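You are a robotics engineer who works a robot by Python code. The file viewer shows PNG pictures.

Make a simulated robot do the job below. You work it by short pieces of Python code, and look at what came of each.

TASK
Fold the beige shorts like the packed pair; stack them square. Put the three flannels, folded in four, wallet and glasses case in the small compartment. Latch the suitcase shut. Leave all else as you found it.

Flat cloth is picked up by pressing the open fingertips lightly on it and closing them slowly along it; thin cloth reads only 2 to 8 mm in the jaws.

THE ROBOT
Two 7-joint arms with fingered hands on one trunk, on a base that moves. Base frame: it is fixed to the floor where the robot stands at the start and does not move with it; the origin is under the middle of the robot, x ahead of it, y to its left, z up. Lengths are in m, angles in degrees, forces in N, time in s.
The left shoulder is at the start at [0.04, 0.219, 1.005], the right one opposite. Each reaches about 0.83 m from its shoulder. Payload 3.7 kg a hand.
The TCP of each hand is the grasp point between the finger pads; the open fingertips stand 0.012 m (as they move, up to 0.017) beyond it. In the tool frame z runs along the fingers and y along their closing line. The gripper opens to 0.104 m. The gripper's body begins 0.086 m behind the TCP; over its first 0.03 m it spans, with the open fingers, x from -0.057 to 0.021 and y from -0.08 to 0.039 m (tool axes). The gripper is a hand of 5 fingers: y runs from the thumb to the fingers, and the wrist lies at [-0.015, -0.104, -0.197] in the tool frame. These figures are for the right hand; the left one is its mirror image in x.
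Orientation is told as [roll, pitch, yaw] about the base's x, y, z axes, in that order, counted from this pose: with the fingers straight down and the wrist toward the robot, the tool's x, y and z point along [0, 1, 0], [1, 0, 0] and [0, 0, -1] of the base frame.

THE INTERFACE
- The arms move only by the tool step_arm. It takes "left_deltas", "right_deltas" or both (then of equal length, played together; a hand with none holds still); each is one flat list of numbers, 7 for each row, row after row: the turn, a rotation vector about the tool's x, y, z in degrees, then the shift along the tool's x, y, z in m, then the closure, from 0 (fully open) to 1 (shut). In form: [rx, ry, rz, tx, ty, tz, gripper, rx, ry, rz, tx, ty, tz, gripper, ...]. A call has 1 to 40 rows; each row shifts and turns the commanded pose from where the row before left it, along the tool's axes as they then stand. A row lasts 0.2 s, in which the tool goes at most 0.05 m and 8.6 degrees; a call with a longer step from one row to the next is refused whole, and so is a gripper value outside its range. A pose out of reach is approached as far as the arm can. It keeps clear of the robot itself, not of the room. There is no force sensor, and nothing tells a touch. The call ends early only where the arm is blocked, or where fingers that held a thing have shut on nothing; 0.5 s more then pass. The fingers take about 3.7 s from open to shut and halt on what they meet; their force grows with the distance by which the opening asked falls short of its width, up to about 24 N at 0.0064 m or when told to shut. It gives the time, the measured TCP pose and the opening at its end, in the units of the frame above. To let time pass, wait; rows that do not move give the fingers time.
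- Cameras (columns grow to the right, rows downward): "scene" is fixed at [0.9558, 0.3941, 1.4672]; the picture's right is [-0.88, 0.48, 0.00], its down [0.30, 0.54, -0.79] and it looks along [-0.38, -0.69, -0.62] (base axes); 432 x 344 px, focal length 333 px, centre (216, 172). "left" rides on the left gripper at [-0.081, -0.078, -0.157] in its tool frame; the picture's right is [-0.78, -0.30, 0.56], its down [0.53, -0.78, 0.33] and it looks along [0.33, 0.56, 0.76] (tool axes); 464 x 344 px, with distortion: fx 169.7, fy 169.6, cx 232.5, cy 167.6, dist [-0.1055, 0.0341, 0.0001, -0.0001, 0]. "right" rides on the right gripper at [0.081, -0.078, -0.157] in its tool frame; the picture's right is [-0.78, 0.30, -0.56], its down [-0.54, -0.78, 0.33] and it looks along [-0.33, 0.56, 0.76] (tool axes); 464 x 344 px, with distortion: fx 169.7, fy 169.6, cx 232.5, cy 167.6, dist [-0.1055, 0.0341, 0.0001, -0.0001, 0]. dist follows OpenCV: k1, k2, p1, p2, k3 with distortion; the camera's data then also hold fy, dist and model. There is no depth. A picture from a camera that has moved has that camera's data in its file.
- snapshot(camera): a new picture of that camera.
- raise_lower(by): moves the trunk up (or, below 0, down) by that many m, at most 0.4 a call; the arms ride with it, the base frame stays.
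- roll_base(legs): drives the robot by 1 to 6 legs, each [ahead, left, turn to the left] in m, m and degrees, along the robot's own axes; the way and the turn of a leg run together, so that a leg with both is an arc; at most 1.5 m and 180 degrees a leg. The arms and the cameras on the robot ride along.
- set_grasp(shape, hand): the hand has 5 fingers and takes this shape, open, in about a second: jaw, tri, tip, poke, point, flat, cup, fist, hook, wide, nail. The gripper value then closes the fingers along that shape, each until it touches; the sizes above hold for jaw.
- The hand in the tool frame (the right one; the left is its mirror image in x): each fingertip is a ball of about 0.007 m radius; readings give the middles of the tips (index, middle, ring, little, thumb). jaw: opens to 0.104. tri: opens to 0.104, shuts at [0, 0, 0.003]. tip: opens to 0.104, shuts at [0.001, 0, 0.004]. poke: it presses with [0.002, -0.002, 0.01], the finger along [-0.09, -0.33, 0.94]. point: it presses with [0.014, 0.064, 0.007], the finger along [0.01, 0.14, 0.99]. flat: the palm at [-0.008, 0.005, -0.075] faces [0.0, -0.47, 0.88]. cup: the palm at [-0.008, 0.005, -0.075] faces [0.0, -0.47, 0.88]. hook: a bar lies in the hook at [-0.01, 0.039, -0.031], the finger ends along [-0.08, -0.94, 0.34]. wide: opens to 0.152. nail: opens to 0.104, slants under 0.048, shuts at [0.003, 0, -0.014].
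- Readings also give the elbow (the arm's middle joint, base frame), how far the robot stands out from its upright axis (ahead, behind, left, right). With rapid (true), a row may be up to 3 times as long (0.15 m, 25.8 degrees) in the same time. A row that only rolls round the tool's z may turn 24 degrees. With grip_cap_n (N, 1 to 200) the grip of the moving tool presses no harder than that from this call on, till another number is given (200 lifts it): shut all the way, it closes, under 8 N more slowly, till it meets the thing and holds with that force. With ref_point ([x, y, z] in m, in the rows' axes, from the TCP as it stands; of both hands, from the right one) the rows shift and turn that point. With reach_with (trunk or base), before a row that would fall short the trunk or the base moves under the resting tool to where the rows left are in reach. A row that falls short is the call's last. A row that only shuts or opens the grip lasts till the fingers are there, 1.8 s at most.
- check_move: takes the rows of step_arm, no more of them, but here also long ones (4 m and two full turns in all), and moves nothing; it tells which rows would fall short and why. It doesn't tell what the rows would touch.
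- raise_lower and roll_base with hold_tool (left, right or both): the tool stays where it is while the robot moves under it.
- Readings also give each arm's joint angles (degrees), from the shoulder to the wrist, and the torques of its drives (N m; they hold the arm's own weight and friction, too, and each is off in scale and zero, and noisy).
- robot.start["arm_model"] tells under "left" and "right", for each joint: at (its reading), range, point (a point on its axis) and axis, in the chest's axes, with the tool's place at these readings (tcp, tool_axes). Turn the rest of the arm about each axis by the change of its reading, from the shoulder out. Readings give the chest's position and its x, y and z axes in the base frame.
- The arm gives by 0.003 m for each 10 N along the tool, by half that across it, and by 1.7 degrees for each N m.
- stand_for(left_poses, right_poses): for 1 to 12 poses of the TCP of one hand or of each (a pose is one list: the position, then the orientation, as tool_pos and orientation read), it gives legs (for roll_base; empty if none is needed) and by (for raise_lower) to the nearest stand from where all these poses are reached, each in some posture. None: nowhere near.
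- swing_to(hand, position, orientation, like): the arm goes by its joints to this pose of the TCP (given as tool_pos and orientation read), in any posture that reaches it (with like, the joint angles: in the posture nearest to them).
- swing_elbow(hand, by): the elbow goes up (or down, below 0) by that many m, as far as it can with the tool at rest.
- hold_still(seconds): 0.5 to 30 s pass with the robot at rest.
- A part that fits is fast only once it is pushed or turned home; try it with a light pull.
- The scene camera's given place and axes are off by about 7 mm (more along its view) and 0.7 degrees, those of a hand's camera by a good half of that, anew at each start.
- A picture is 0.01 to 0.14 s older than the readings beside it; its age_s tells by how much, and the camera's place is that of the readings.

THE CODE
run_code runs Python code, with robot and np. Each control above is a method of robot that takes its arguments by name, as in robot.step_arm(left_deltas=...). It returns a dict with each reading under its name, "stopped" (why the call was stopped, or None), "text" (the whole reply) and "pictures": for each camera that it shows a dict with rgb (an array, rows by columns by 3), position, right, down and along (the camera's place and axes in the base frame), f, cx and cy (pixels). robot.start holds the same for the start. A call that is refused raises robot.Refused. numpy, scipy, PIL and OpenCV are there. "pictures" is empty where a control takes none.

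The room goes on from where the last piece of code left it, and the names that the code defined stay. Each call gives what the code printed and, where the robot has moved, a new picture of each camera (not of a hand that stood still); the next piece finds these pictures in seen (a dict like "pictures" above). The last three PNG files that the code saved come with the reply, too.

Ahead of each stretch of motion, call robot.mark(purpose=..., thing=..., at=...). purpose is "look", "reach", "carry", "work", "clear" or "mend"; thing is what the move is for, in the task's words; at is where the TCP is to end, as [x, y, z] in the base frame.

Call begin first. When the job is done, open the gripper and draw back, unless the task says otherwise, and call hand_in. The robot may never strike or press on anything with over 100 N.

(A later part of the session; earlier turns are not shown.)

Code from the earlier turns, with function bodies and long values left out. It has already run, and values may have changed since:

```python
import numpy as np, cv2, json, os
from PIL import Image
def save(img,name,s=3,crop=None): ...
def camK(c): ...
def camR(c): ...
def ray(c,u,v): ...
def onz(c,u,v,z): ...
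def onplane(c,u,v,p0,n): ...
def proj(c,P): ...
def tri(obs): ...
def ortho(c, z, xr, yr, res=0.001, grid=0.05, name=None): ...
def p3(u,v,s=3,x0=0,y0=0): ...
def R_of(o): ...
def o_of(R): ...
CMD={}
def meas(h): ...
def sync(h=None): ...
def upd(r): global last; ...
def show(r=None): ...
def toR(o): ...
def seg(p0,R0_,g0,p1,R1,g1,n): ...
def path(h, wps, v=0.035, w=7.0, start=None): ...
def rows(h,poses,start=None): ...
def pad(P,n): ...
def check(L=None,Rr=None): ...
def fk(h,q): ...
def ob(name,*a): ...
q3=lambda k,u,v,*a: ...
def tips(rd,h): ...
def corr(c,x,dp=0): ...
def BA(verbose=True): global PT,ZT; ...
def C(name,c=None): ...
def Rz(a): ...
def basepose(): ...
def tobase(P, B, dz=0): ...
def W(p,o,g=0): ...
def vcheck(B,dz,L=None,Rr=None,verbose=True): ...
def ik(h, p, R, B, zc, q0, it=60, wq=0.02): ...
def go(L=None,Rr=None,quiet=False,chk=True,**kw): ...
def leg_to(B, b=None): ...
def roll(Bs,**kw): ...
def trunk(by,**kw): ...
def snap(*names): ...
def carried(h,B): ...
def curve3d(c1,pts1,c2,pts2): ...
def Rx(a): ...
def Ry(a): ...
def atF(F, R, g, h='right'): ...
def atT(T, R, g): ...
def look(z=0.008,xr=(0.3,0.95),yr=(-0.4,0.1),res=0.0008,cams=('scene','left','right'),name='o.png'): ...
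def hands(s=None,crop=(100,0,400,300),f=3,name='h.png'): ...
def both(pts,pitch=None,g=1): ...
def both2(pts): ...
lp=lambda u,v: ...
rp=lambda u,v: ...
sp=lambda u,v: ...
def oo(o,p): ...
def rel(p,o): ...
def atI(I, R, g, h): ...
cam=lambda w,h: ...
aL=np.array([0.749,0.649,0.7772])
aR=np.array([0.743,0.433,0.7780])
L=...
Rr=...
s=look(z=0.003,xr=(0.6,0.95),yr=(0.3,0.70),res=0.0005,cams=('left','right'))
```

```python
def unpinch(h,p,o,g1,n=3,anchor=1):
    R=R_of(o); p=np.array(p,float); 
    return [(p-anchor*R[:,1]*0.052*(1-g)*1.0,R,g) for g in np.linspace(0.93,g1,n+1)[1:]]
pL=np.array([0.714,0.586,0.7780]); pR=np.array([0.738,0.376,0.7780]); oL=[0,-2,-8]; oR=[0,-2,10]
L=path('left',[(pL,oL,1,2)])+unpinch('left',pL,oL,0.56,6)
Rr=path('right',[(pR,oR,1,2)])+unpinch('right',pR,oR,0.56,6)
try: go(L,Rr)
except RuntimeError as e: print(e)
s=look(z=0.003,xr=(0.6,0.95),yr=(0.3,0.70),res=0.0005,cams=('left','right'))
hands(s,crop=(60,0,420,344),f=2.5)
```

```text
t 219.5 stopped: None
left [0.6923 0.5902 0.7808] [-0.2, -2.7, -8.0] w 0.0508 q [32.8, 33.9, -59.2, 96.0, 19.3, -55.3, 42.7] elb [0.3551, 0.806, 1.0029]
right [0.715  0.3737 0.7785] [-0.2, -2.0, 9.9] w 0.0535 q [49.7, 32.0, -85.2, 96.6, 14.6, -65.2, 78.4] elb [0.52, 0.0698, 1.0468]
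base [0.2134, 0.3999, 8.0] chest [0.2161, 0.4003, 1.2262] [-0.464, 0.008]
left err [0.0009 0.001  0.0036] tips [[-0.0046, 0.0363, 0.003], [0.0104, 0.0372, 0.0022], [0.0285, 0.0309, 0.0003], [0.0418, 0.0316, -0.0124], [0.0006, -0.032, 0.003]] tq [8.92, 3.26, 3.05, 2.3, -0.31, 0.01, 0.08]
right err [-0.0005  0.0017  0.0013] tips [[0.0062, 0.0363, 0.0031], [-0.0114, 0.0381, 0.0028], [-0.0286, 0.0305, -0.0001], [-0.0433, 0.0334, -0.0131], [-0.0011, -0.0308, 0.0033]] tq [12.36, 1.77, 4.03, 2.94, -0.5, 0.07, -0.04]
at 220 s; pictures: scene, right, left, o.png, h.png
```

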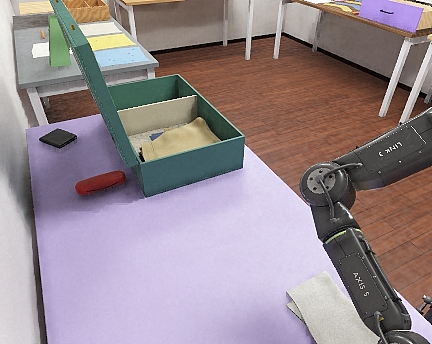

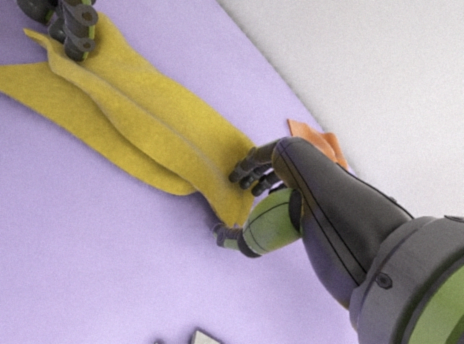

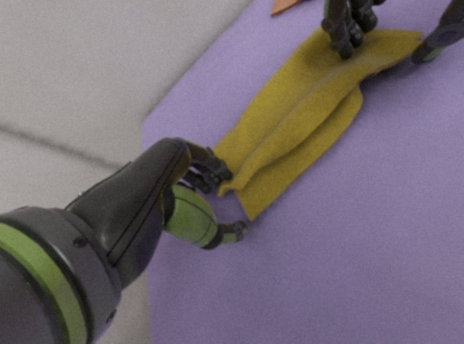

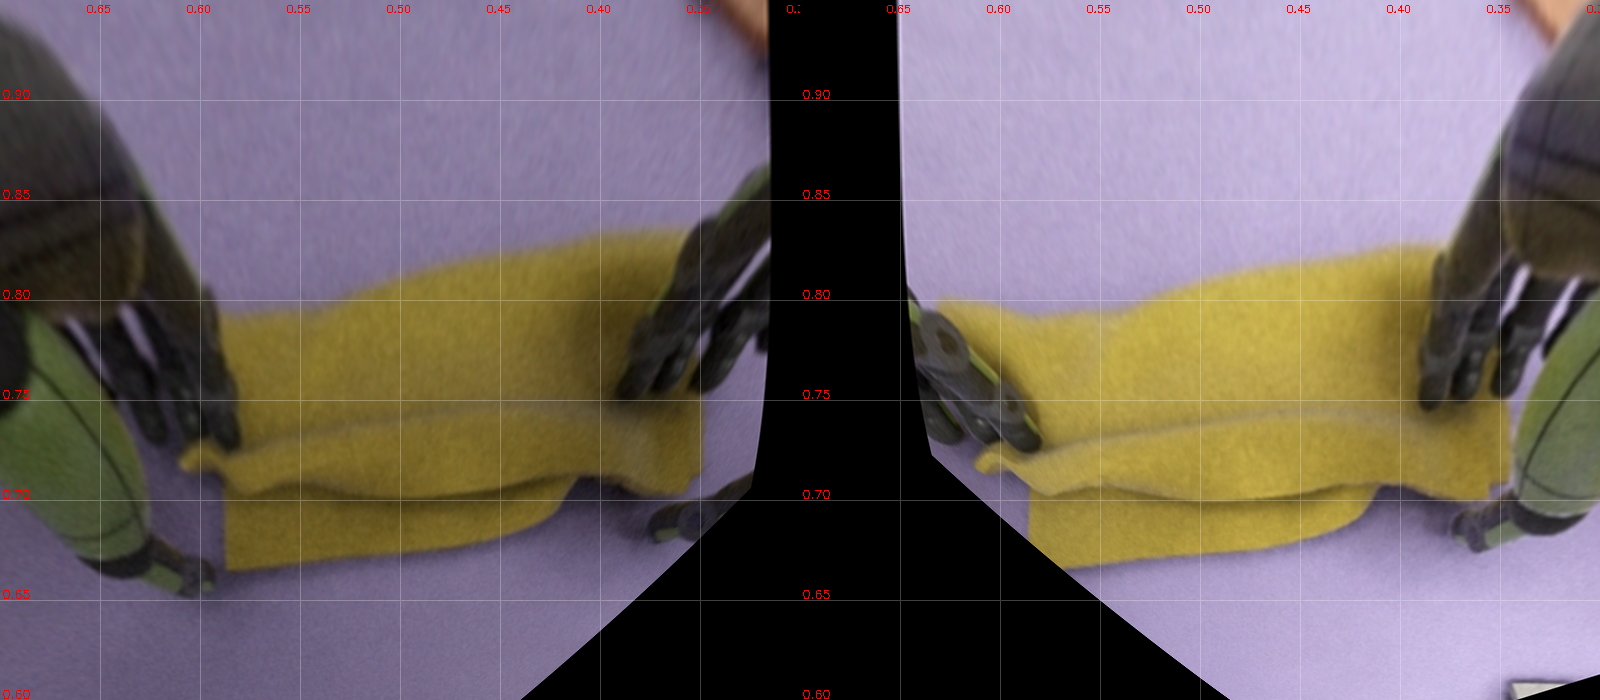

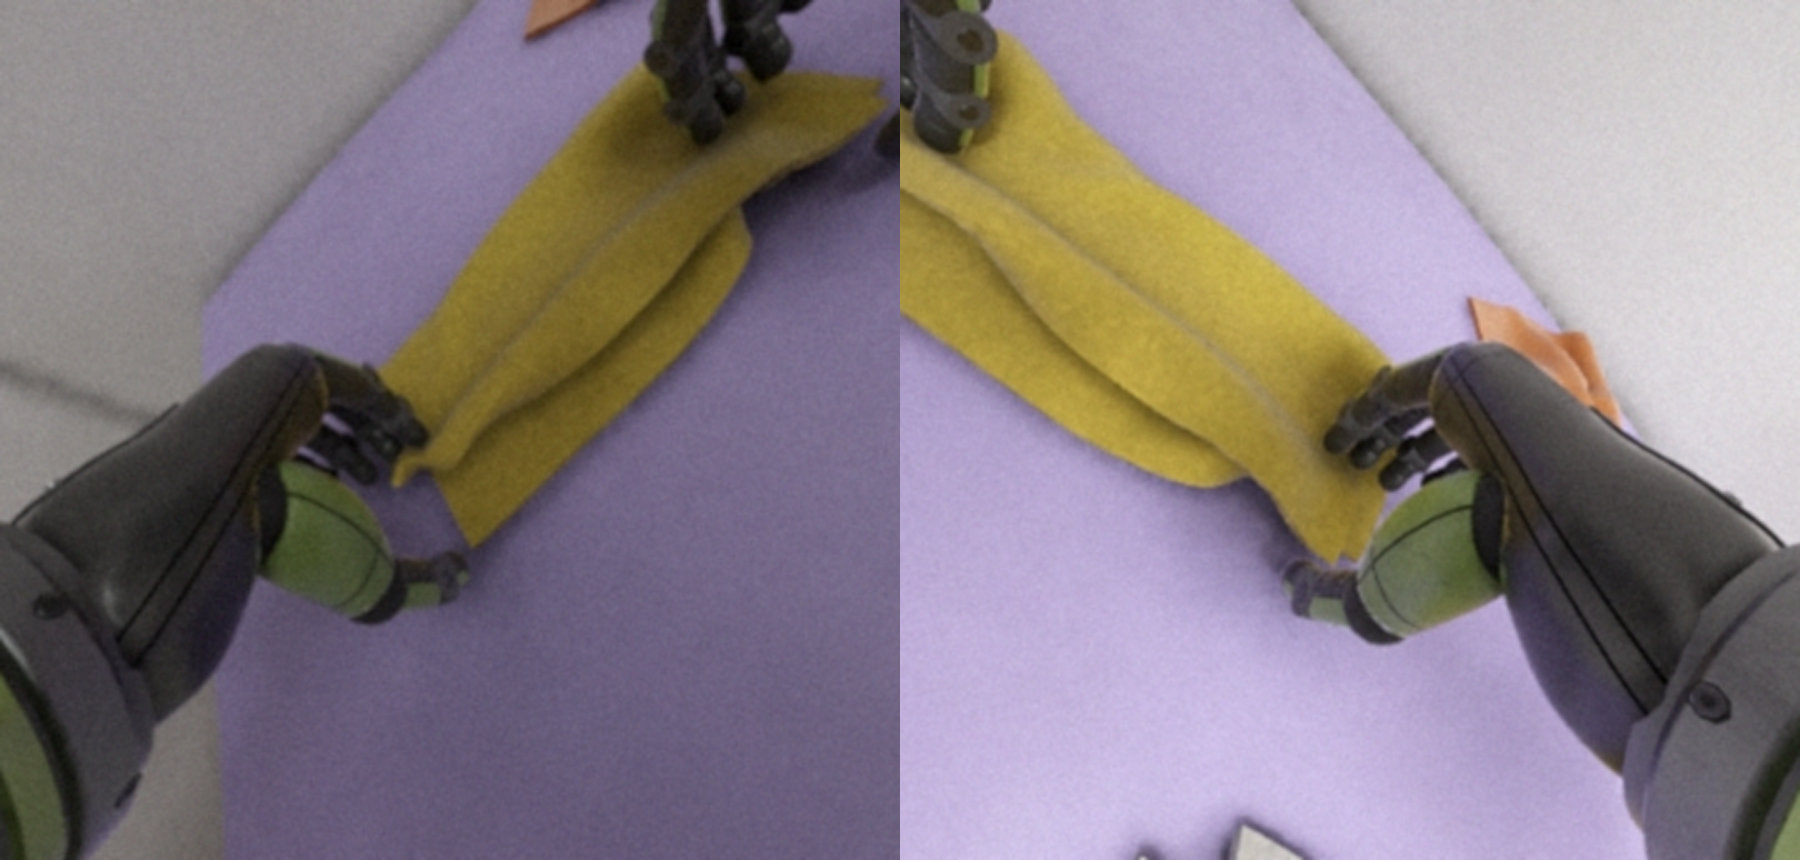

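```python
P9=snap('left','right')
Image.fromarray(np.hstack([cv2.resize(P9['left']['rgb'][120:240,190:330],None,fx=7,fy=7,interpolation=cv2.INTER_CUBIC),cv2.resize(P9['right']['rgb'][10:130,0:140],None,fx=7,fy=7,interpolation=cv2.INTER_CUBIC)])).save('h.png')
import inspect
```

```text
at 220 s; pictures: h.png
```

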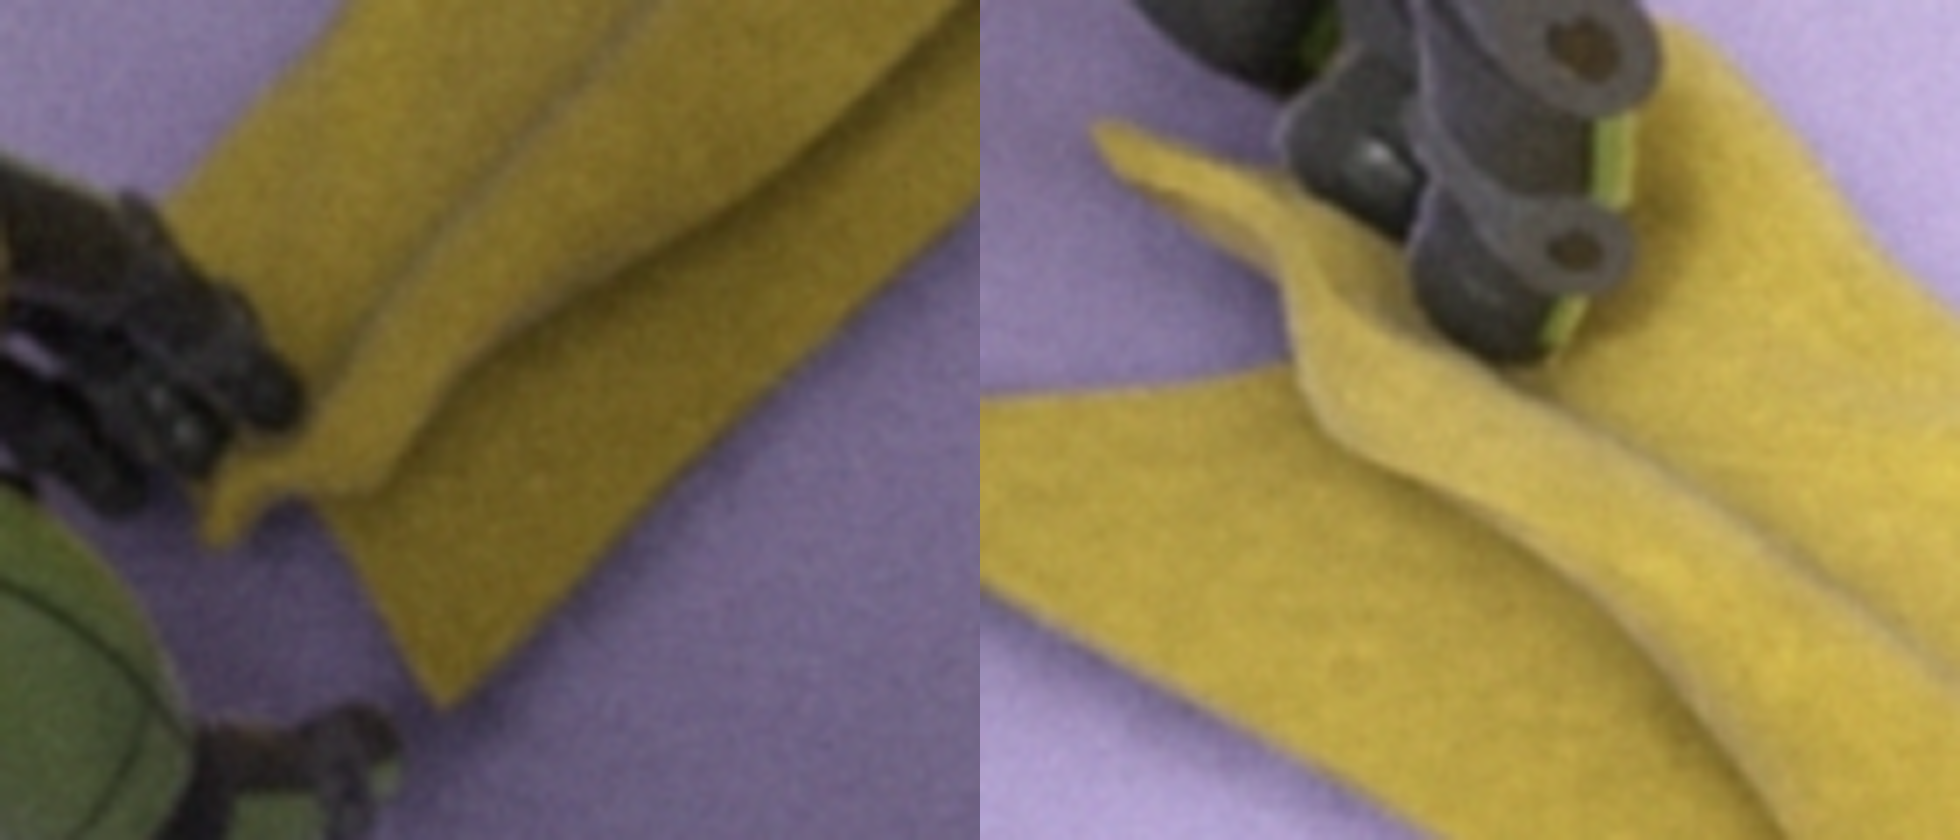

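```python
pL=CMD['left'][0];pR=CMD['right'][0]
L=path('left',[(pL+[0.003,0.002,0.02],None,None,2),(pL+[0.02,0.015,0.05],None,None,2)])
Rr=path('right',[(pR+[0.003,0,0.02],None,None,2),(pR+[0.02,0,0.05],None,None,2)])
go(L,Rr)
s=look(z=0.003,xr=(0.6,0.95),yr=(0.3,0.70),res=0.0005,cams=('left','right'))
hands(s,crop=(0,0,360,300),f=2.7)
```

```text
t 221.6 stopped: None
left [0.7118 0.6063 0.8271] [-0.1, -2.1, -7.9] w 0.0449 q [39.0, 36.4, -58.4, 98.5, 27.0, -59.8, 40.1] elb [0.372, 0.8199, 1.026]
right [0.7353 0.3738 0.8275] [-0.1, -1.7, 9.9] w 0.0452 q [55.7, 33.4, -83.6, 99.9, 21.9, -68.8, 75.0] elb [0.535, 0.0651, 1.0719]
base [0.2134, 0.3999, 8.0] chest [0.2187, 0.4005, 1.225] [-0.464, 0.008]
left err [ 0.0004  0.0021 -0.0001] tips [[-0.0059, 0.03, 0.0035], [0.0114, 0.0299, 0.0036], [0.0285, 0.0309, 0.0003], [0.0418, 0.0316, -0.0124], [0.0006, -0.032, 0.003]] tq [11.58, 2.76, 5.21, 4.43, -0.47, 0.65, 0.1]
right err [-0.0002  0.0018  0.0003] tips [[0.0063, 0.0303, 0.0044], [-0.0111, 0.0286, 0.0036], [-0.0286, 0.0305, -0.0001], [-0.0433, 0.0334, -0.0131], [-0.0011, -0.0308, 0.0033]] tq [14.04, 0.52, 5.33, 3.24, -0.82, 0.25, 0.01]
at 222 s; pictures: scene, right, left, o.png, h.png
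```

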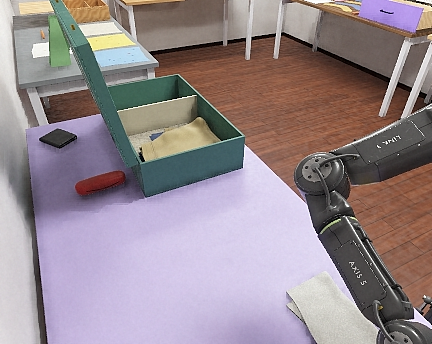

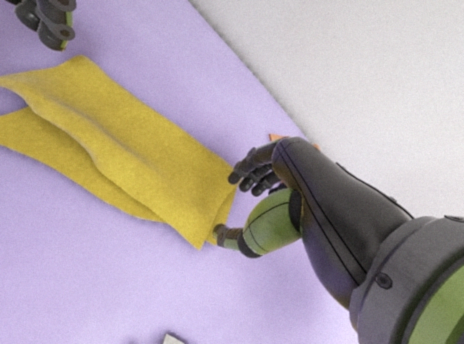

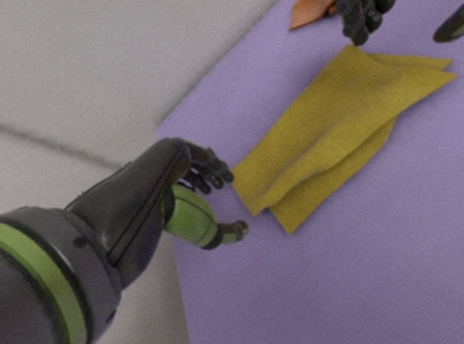

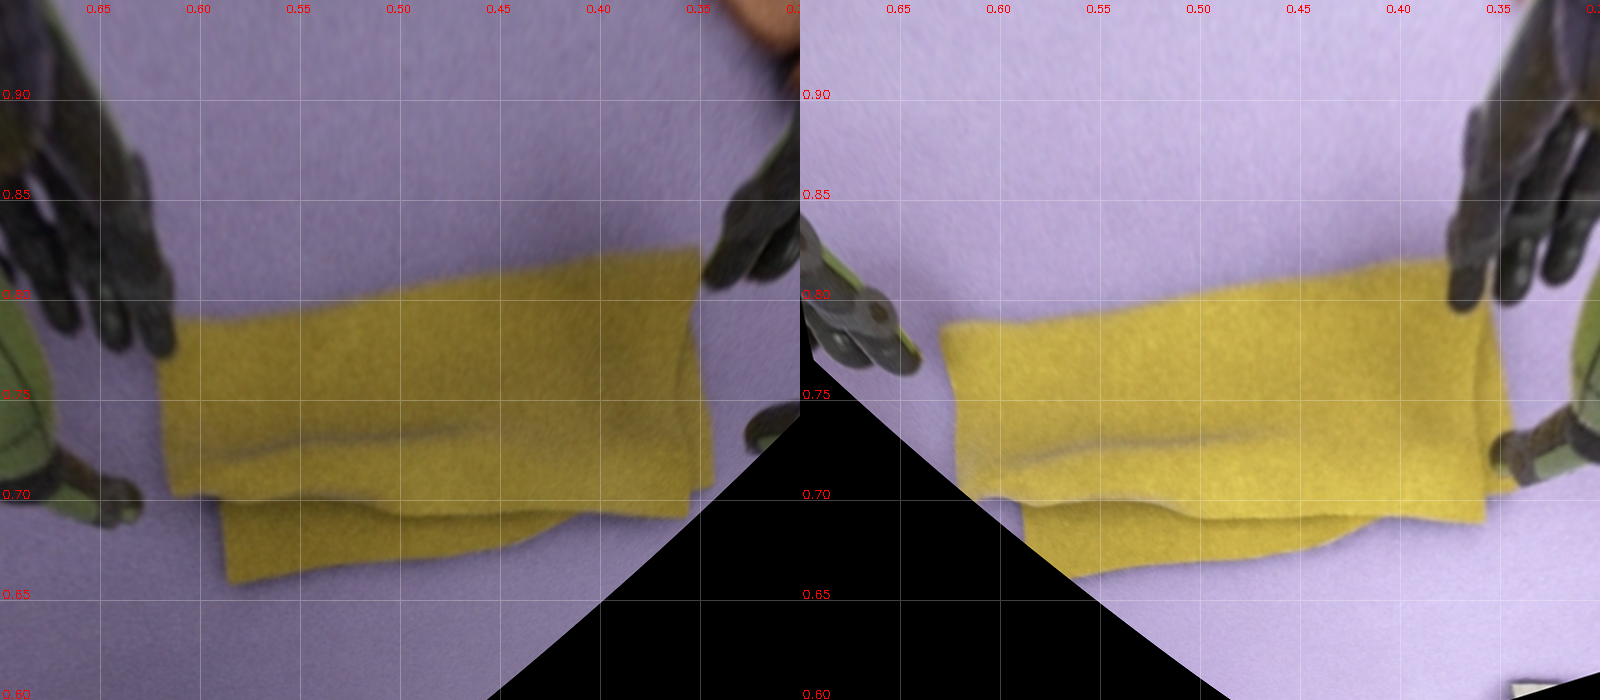

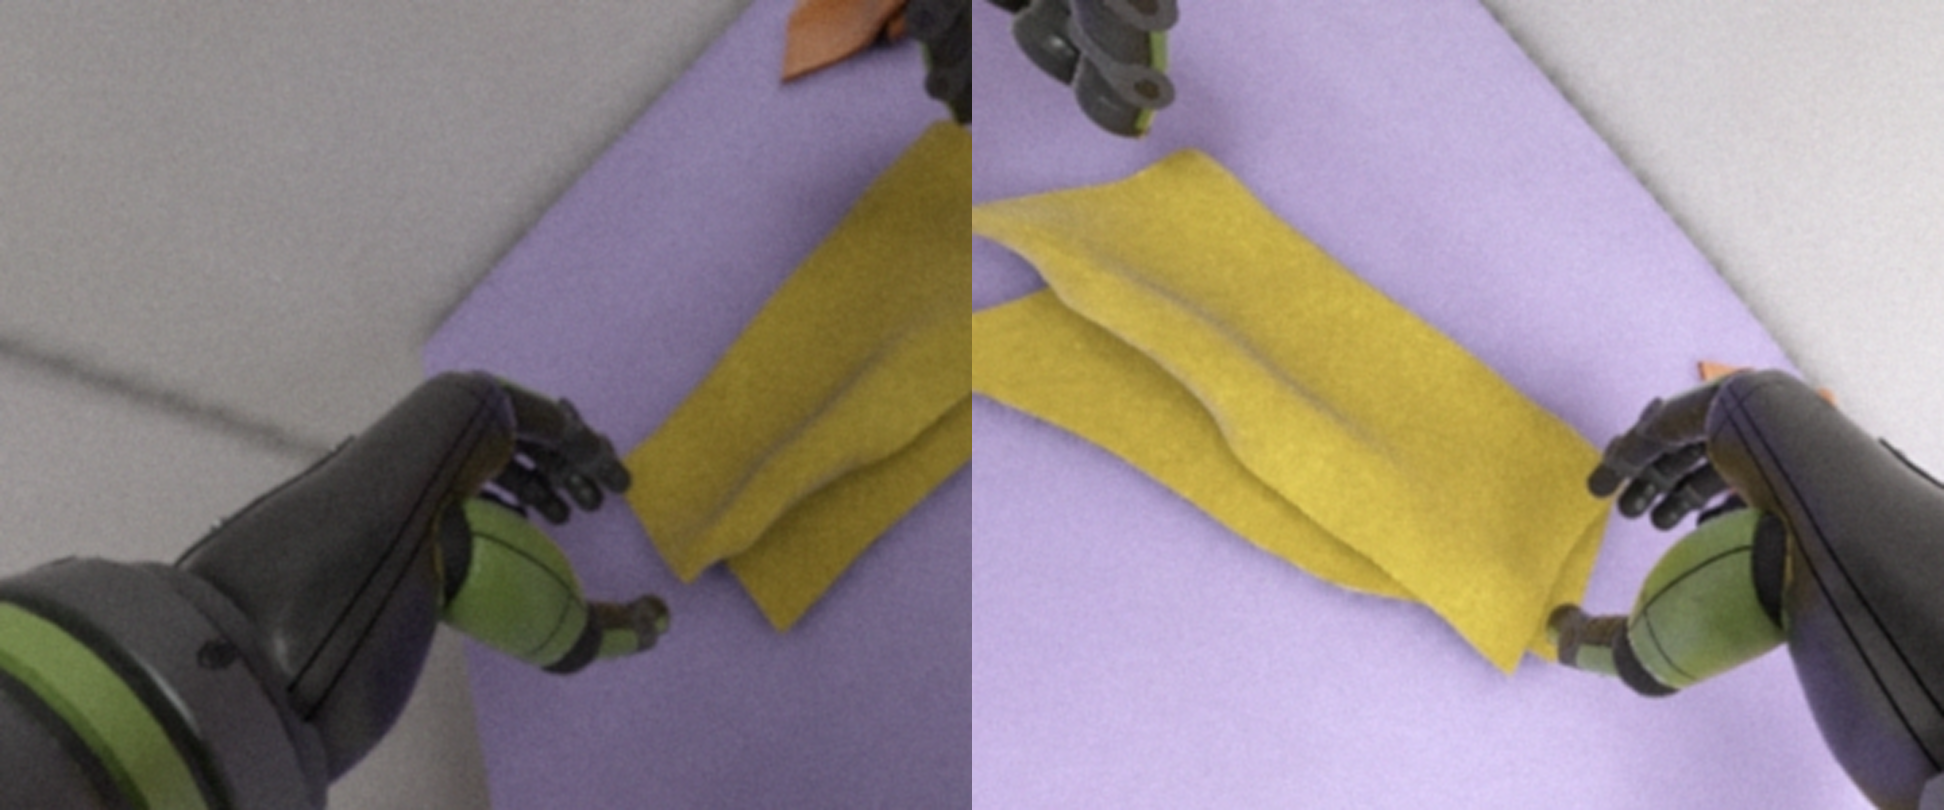

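```python
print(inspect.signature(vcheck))
for B,dz in [((0.215,0.10,0),-0.10),((0.215,0.10,0),-0.18),((0.215,0.13,-8),-0.05),((0.215,0.13,-8),-0.12),((0.215,0.15,-12),0)]:
    Ls=[W((0.93,0.315,0.86),[0,0,0]),W((0.957,0.313,0.776),[0,-1.5,0]),W((0.90,0.25,1.0),[0,-20,0]),W((0.78,0.0,1.16),[0,-30,-10]),W((0.76,0.1,0.95),[0,0,-10]),W((0.76,0.25,0.79),[0,0,-10])]
    vcheck(B,dz,L=Ls)
```

```text
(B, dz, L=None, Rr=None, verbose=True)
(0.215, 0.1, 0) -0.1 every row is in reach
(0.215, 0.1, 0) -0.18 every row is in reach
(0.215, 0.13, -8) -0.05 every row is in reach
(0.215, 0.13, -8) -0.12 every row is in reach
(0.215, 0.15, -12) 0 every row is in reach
at 222 s; pictures: scene
```

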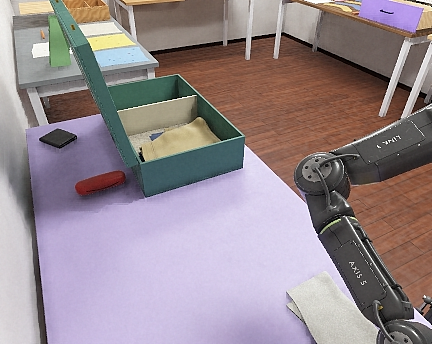

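```python
robot.mark(purpose='reach',thing='orange flannel',at=[0.955,0.315,0.83])
roll((0.215,0.15,-12))
L=path('left',[((0.84,0.26,0.865),[0,-2,-15],0.62,4),((0.945,0.32,0.835),[0,-2,0],0.62,4)])
go(L)
s=look(z=0.004,xr=(0.82,1.12),yr=(0.08,0.40),res=0.0004,cams=('left','right'))
hands(s,crop=(100,0,460,344),f=2.5)
```

```text
t 224.0 stopped: None
left [0.7557 0.1746 0.8269] [-0.1, -2.1, -27.3] w 0.0449 q [39.0, 36.3, -58.4, 98.4, 27.0, -59.8, 40.1] elb [0.5062, 0.49, 1.026]
right [ 0.7003 -0.053   0.8275] [0.0, -1.8, -9.4] w 0.0452 q [55.6, 33.5, -83.5, 99.9, 21.9, -68.6, 74.9] elb [0.409, -0.277, 1.072]
base [0.22, 0.1473, -11.1] chest [0.2214, 0.1438, 1.2253] [-0.463, 0.009]
t 226.2 stopped: None
left [0.9458 0.3211 0.8352] [-0.4, -2.0, -0.1] w 0.0393 q [53.5, 28.7, -49.5, 52.0, 33.7, -50.3, 32.2] elb [0.56, 0.444, 1.0661]
right [ 0.7007 -0.0517  0.828 ] [-0.1, -1.8, -9.4] w 0.0452 q [55.6, 33.5, -83.5, 100.1, 21.8, -68.8, 75.0] elb [0.409, -0.277, 1.072]
base [0.22, 0.1474, -11.1] chest [0.2225, 0.145, 1.2254] [-0.463, 0.009]
left err [0.0008 0.0011 0.0002] tips [[-0.0063, 0.0251, 0.0041], [0.0113, 0.0265, 0.0044], [0.0276, 0.027, 0.0001], [0.0426, 0.0297, -0.0127], [-0.0003, -0.0273, 0.0036]] tq [16.85, 2.45, 3.51, 3.77, -0.42, 0.62, 0.17]
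at 226 s; pictures: scene, right, left, o.png, h.png
```

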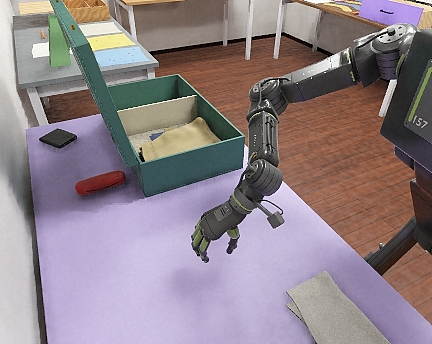

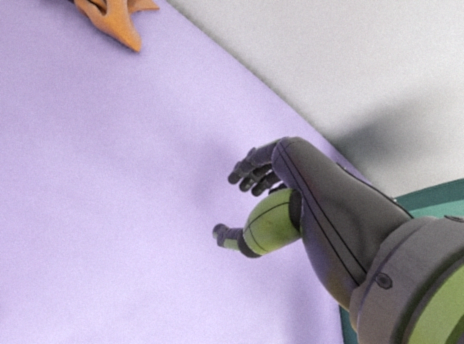

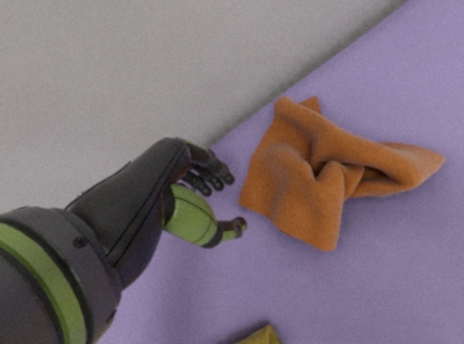

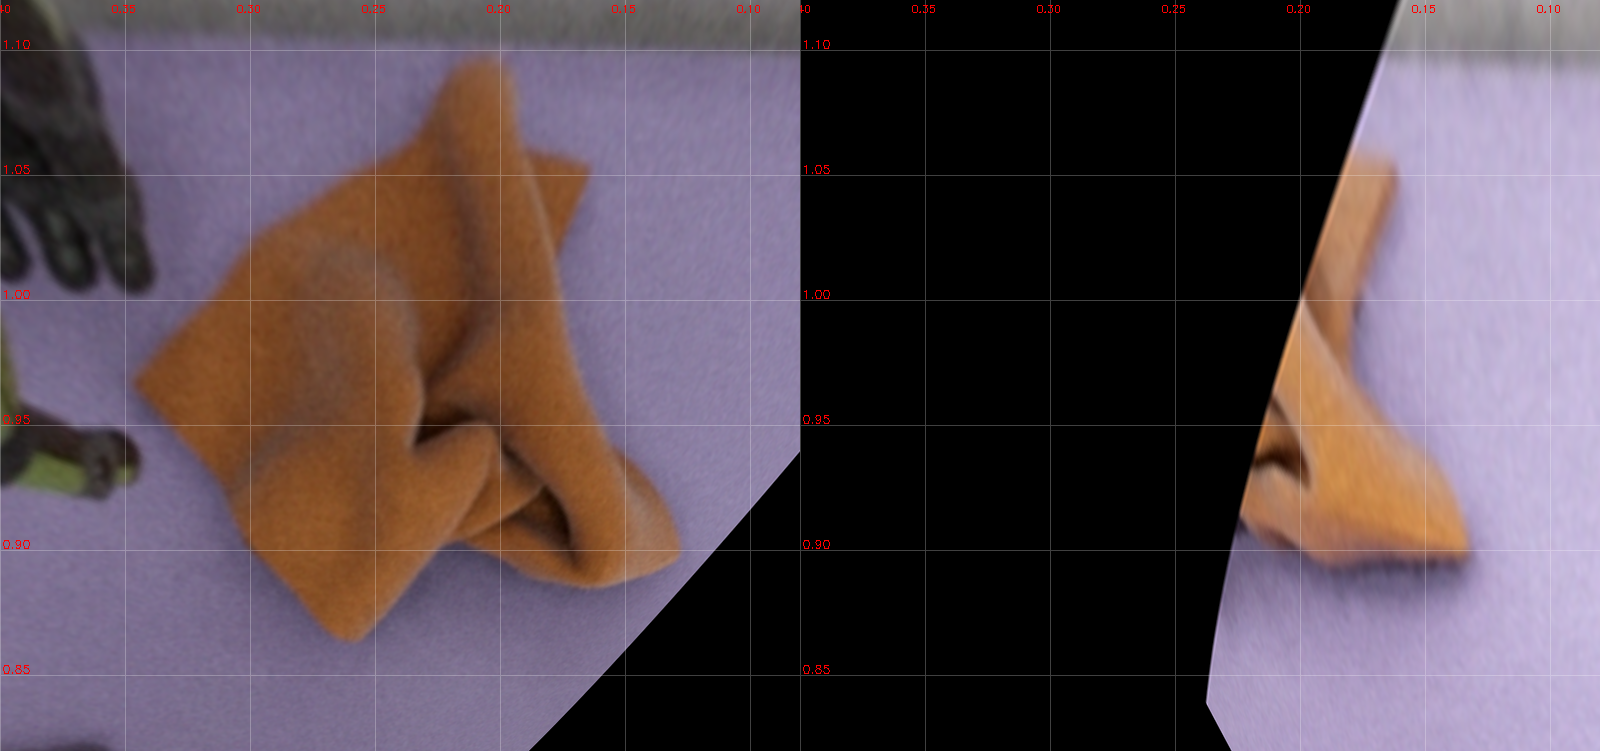

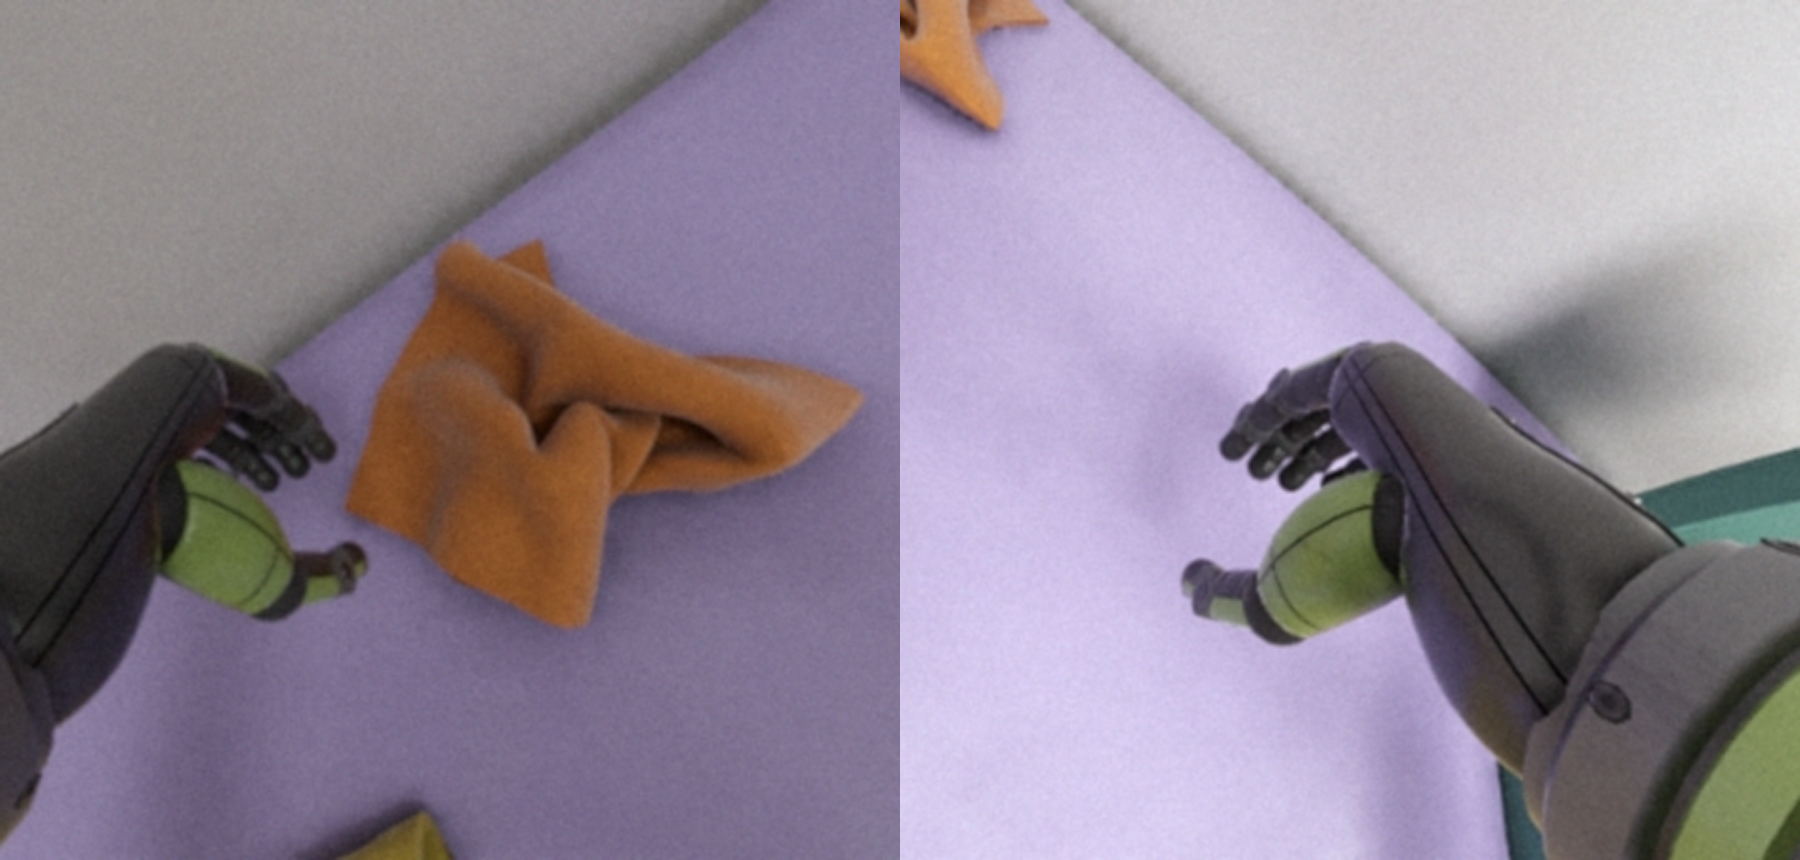

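```python
robot.mark(purpose='work',thing='orange flannel (draw it within reach)',at=[0.735,0.15,0.78])
L=path('left',[((0.957,0.245,0.825),[0,1,0],0.25,3),((0.957,0.24,0.795),None,None,1),((0.957,0.24,0.780),None,None,2)])
Rr=path('right',[((0.77,-0.10,0.86),[0,-2,10],0.62,6)])
L2=path('left',[((0.735,0.15,0.780),None,None,9)],start=L[-1])
check(L+L2,Rr)
go(L,Rr)
hands(crop=(100,0,460,344),f=2.5)
```

```text
every row is in reach
left fingertips at the last pose, as now bent (base frame): [[0.761, 0.145, 0.777], [0.762, 0.162, 0.777], [0.762, 0.179, 0.781], [0.764, 0.194, 0.793], [0.708, 0.151, 0.778]]
right fingertips at the last pose, as now bent (base frame): [[0.799, -0.088, 0.857], [0.801, -0.105, 0.857], [0.806, -0.12, 0.861], [0.81, -0.136, 0.874], [0.74, -0.104, 0.856]]
t 228.6 stopped: None
left [0.9576 0.2389 0.7873] [-0.1, 1.3, -0.3] w 0.0782 q [64.7, 3.9, -48.3, 7.9, 34.9, -35.4, 21.1] elb [0.5891, 0.303, 1.102]
right [ 0.7701 -0.0988  0.8593] [0.2, -2.1, 9.8] w 0.0399 q [65.0, 36.2, -83.7, 84.2, 46.7, -46.3, 39.5] elb [0.422, -0.2919, 1.114]
base [0.22, 0.1474, -11.1] chest [0.2215, 0.1441, 1.2253] [-0.463, 0.009]
left err [ 0.0006 -0.0011  0.0073] tips [[-0.007, 0.0458, 0.0043], [0.0113, 0.0454, 0.004], [0.0284, 0.0459, -0.0004], [0.0427, 0.0473, -0.0134], [0.0003, -0.0465, 0.0024]] tq [11.58, -0.76, 0.04, 2.04, 0.07, 0.01, 0.03]
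right err [ 0.0001  0.0012 -0.0007] tips [[0.0058, 0.0271, 0.004], [-0.0112, 0.0271, 0.0034], [-0.0266, 0.0271, 0.0001], [-0.0425, 0.0292, -0.0133], [-0.0002, -0.0287, 0.0032]] tq [16.24, 1.11, 5.71, 1.79, -0.5, 0.7, 0.06]
at 229 s; pictures: scene, right, left, h.png
```

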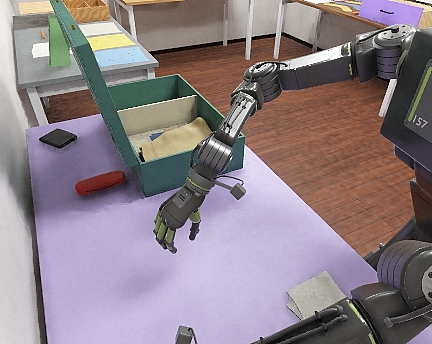

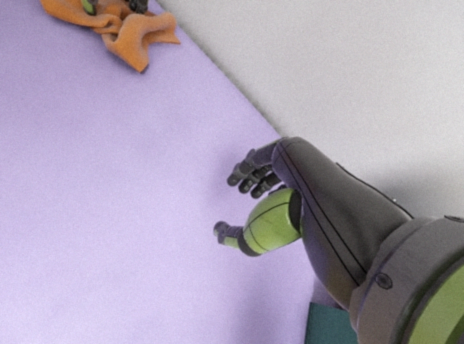

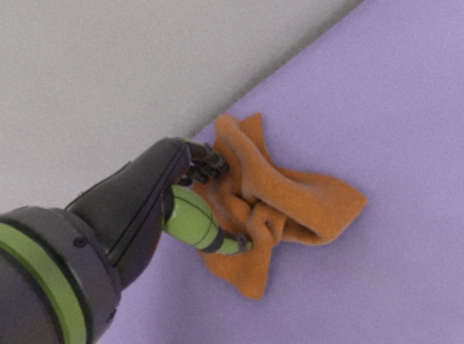

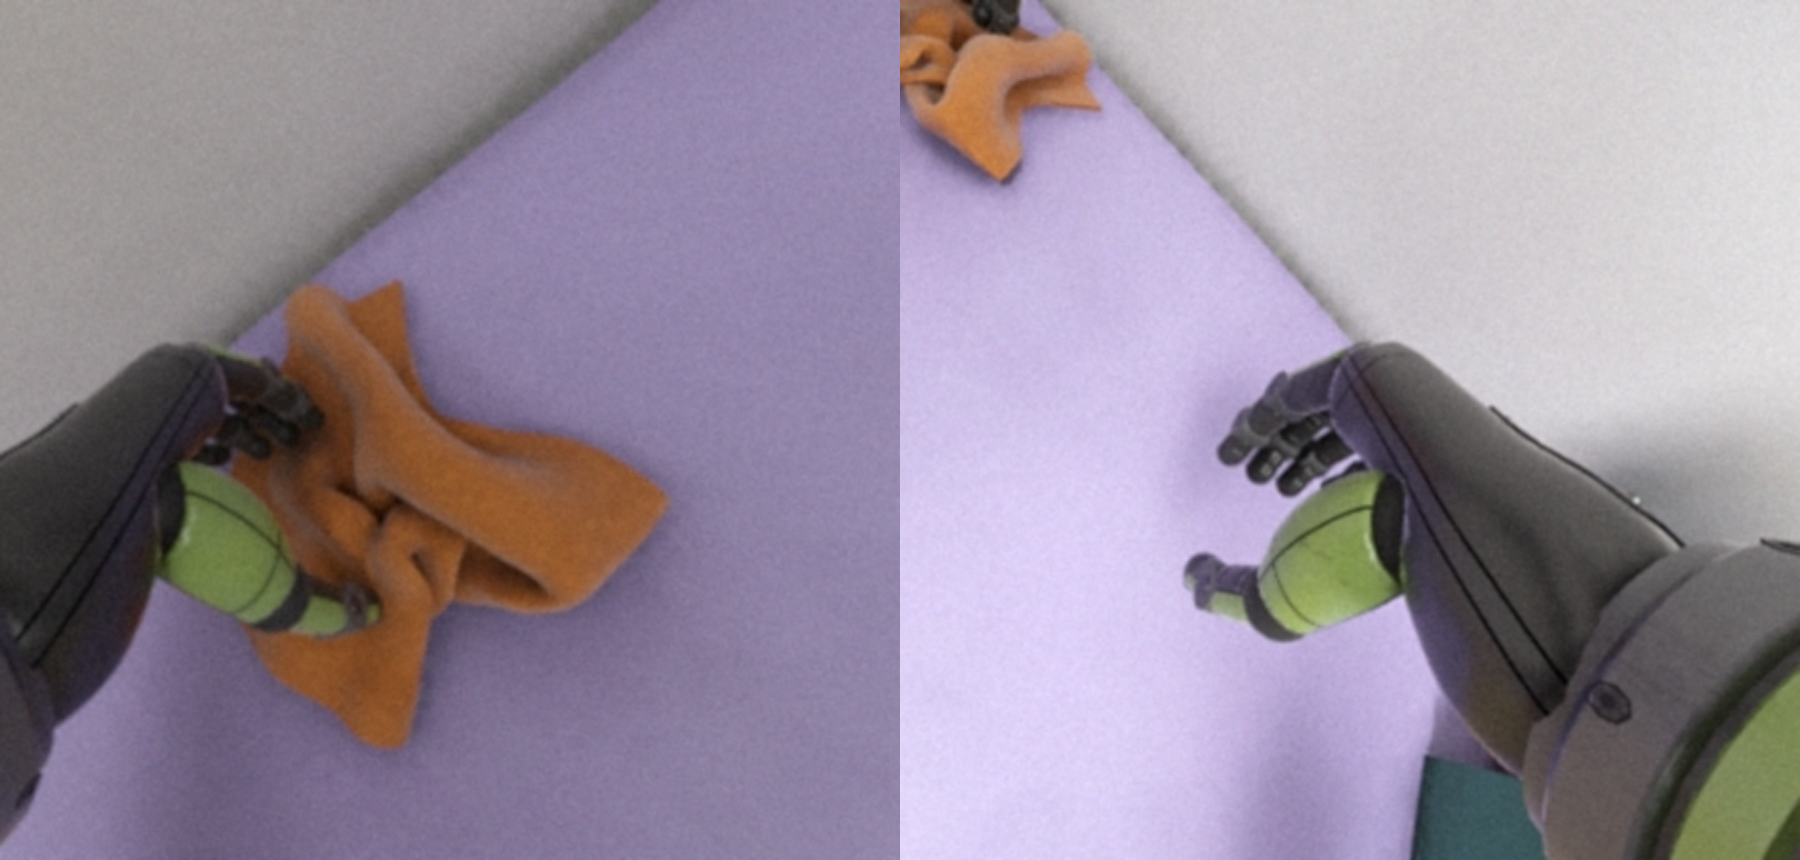

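```python
L=path('left',[((0.945,0.236,0.7838),None,None,1),((0.735,0.15,0.7838),None,None,8),((0.735,0.155,0.825),None,None,2),((0.745,0.225,0.83),[0,-2,-10],0.62,3)])
go(L)
s=look(z=0.004,xr=(0.6,0.95),yr=(-0.03,0.33),res=0.00045,cams=('left','right'))
hands(s,crop=(60,0,420,344),f=2.5)
```

```text
t 231.9 stopped: None
left [0.7453 0.2257 0.8299] [-0.1, -2.3, -10.0] w 0.0422 q [32.6, 39.5, -53.4, 105.6, 17.1, -69.9, 56.1] elb [0.4811, 0.51, 1.0181]
right [ 0.7705 -0.0981  0.8593] [0.1, -2.0, 9.7] w 0.0399 q [65.0, 36.1, -83.7, 84.1, 46.7, -46.3, 39.4] elb [0.4222, -0.2919, 1.115]
base [0.22, 0.1474, -11.1] chest [0.2217, 0.1455, 1.2253] [-0.463, 0.009]
left err [ 0.0003  0.0007 -0.0001] tips [[-0.0057, 0.028, 0.0037], [0.0111, 0.0277, 0.0036], [0.0278, 0.0278, 0.0005], [0.0415, 0.0303, -0.0123], [-0.0001, -0.0282, 0.0037]] tq [10.48, 3.28, 4.78, 4.48, -0.69, 0.43, 0.11]
at 232 s; pictures: scene, left, o.png, h.png
```

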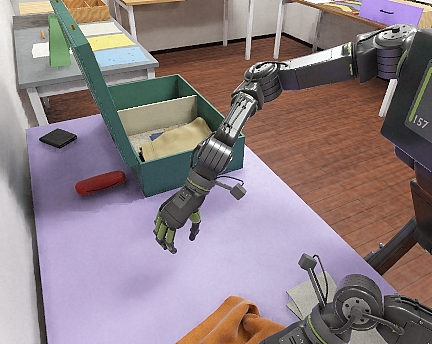

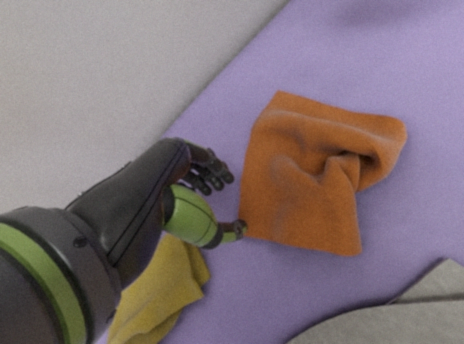

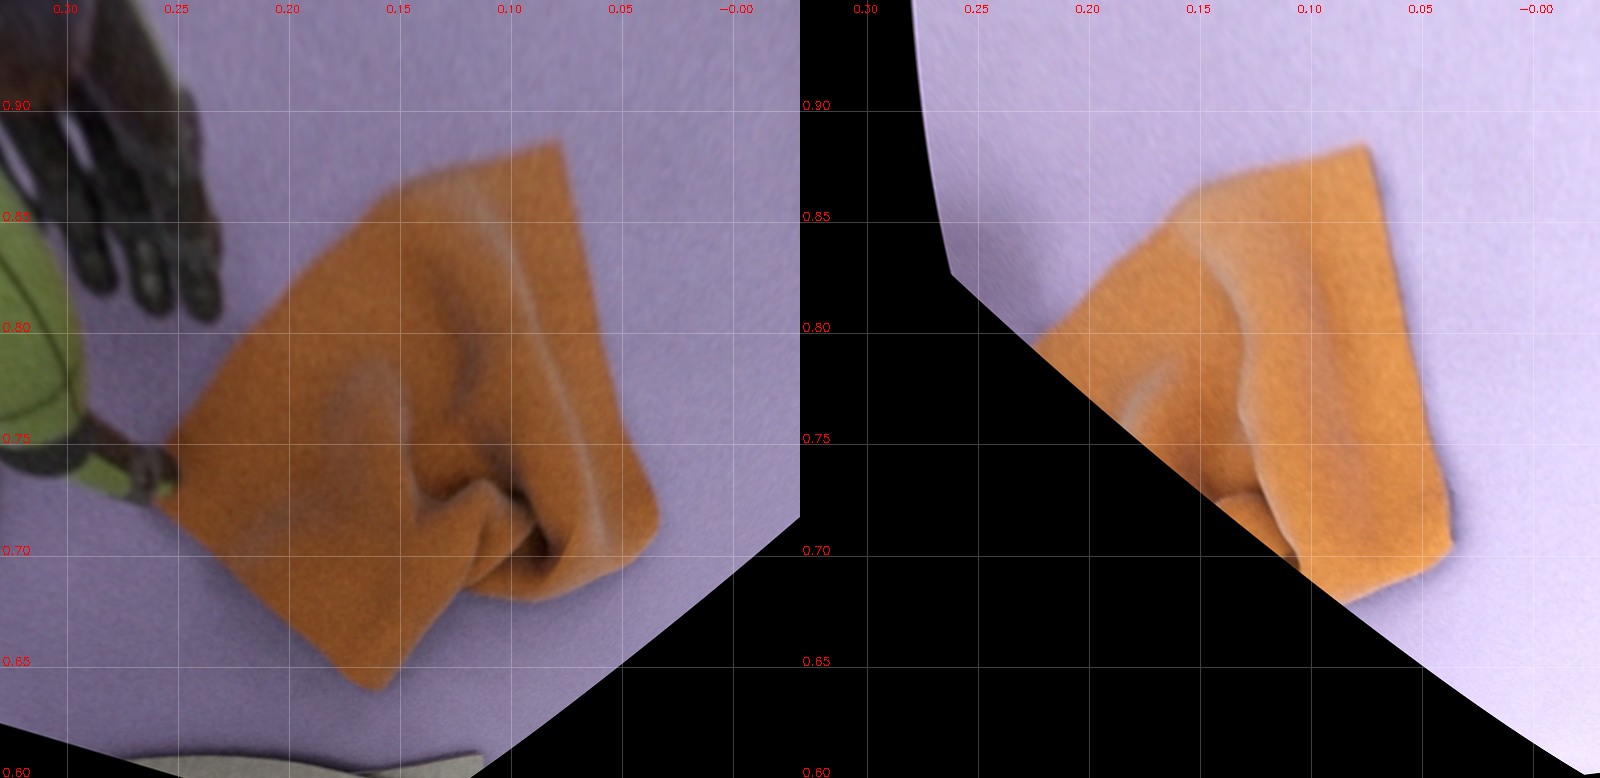

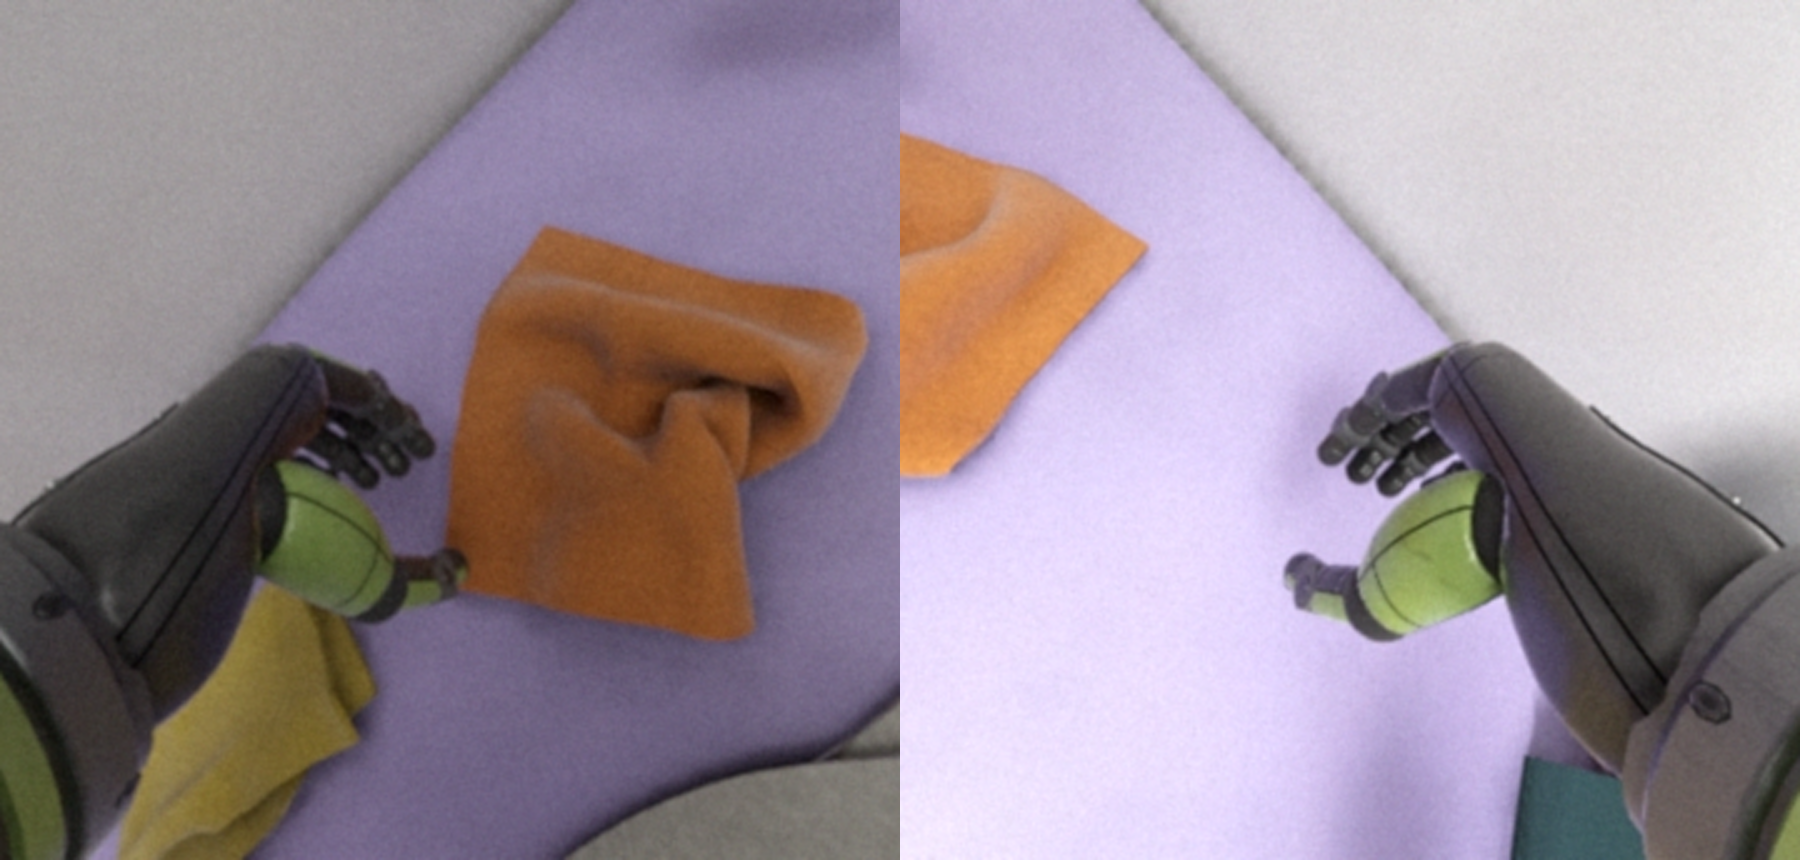

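```python
aL=np.array([0.733,0.230,0.7762]); aR=np.array([0.848,0.098,0.7745])
def pair(c,hd,z,pt,sp=0.205,yl=-30,yr=33):
    u=np.array([-np.sin(np.radians(hd)),np.cos(np.radians(hd)),0]); c=np.array([c[0],c[1],z])
    Rp=Rz(hd)@Ry(pt)@Rz(-hd)
    return (c+u*sp/2,Rp@R_of([0,0,hd+yl])),(c-u*sp/2,Rp@R_of([0,0,hd+yr]))
seq=[pair((0.76,0.13),30,0.88,0,0.19),pair((0.68,0.04),10,1.02,0),pair((0.56,-0.075),-8,1.04,10),pair((0.60,-0.08),-8,0.97,8),pair((0.70,-0.095),-8,0.88,0),pair((0.78,-0.105),-8,0.83,-8),pair((0.85,-0.115),-8,0.80,-15)]
B=basepose()
Ls=[W(aL,[0,-1.5,15])]+[(a[0],a[1],1) for a,b in seq]; Rs=[W(aR,[0,-1.5,50])]+[(b[0],b[1],1) for a,b in seq]
print([round(np.linalg.norm(cam(a,'left')-cam(b,'right')),3) for a,b in zip(Ls,Rs)])
vcheck(B,-0.12,L=Ls,Rr=Rs); vcheck(B,-0.16,L=Ls,Rr=Rs)
print(o_of(seq[-1][0][1]),o_of(seq[-1][1][1]))
```

```text
[np.float64(0.073), np.float64(0.133), np.float64(0.148), np.float64(0.148), np.float64(0.148), np.float64(0.148), np.float64(0.148), np.float64(0.148)]
[  0.22     0.1474 -11.1   ] -0.12 every row is in reach
[  0.22     0.1474 -11.1   ] -0.16 every row is in reach
[  7.6307 -12.9525 -38.8675] [ -8.3029 -12.5366  25.9136]
at 232 s; pictures: scene
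```

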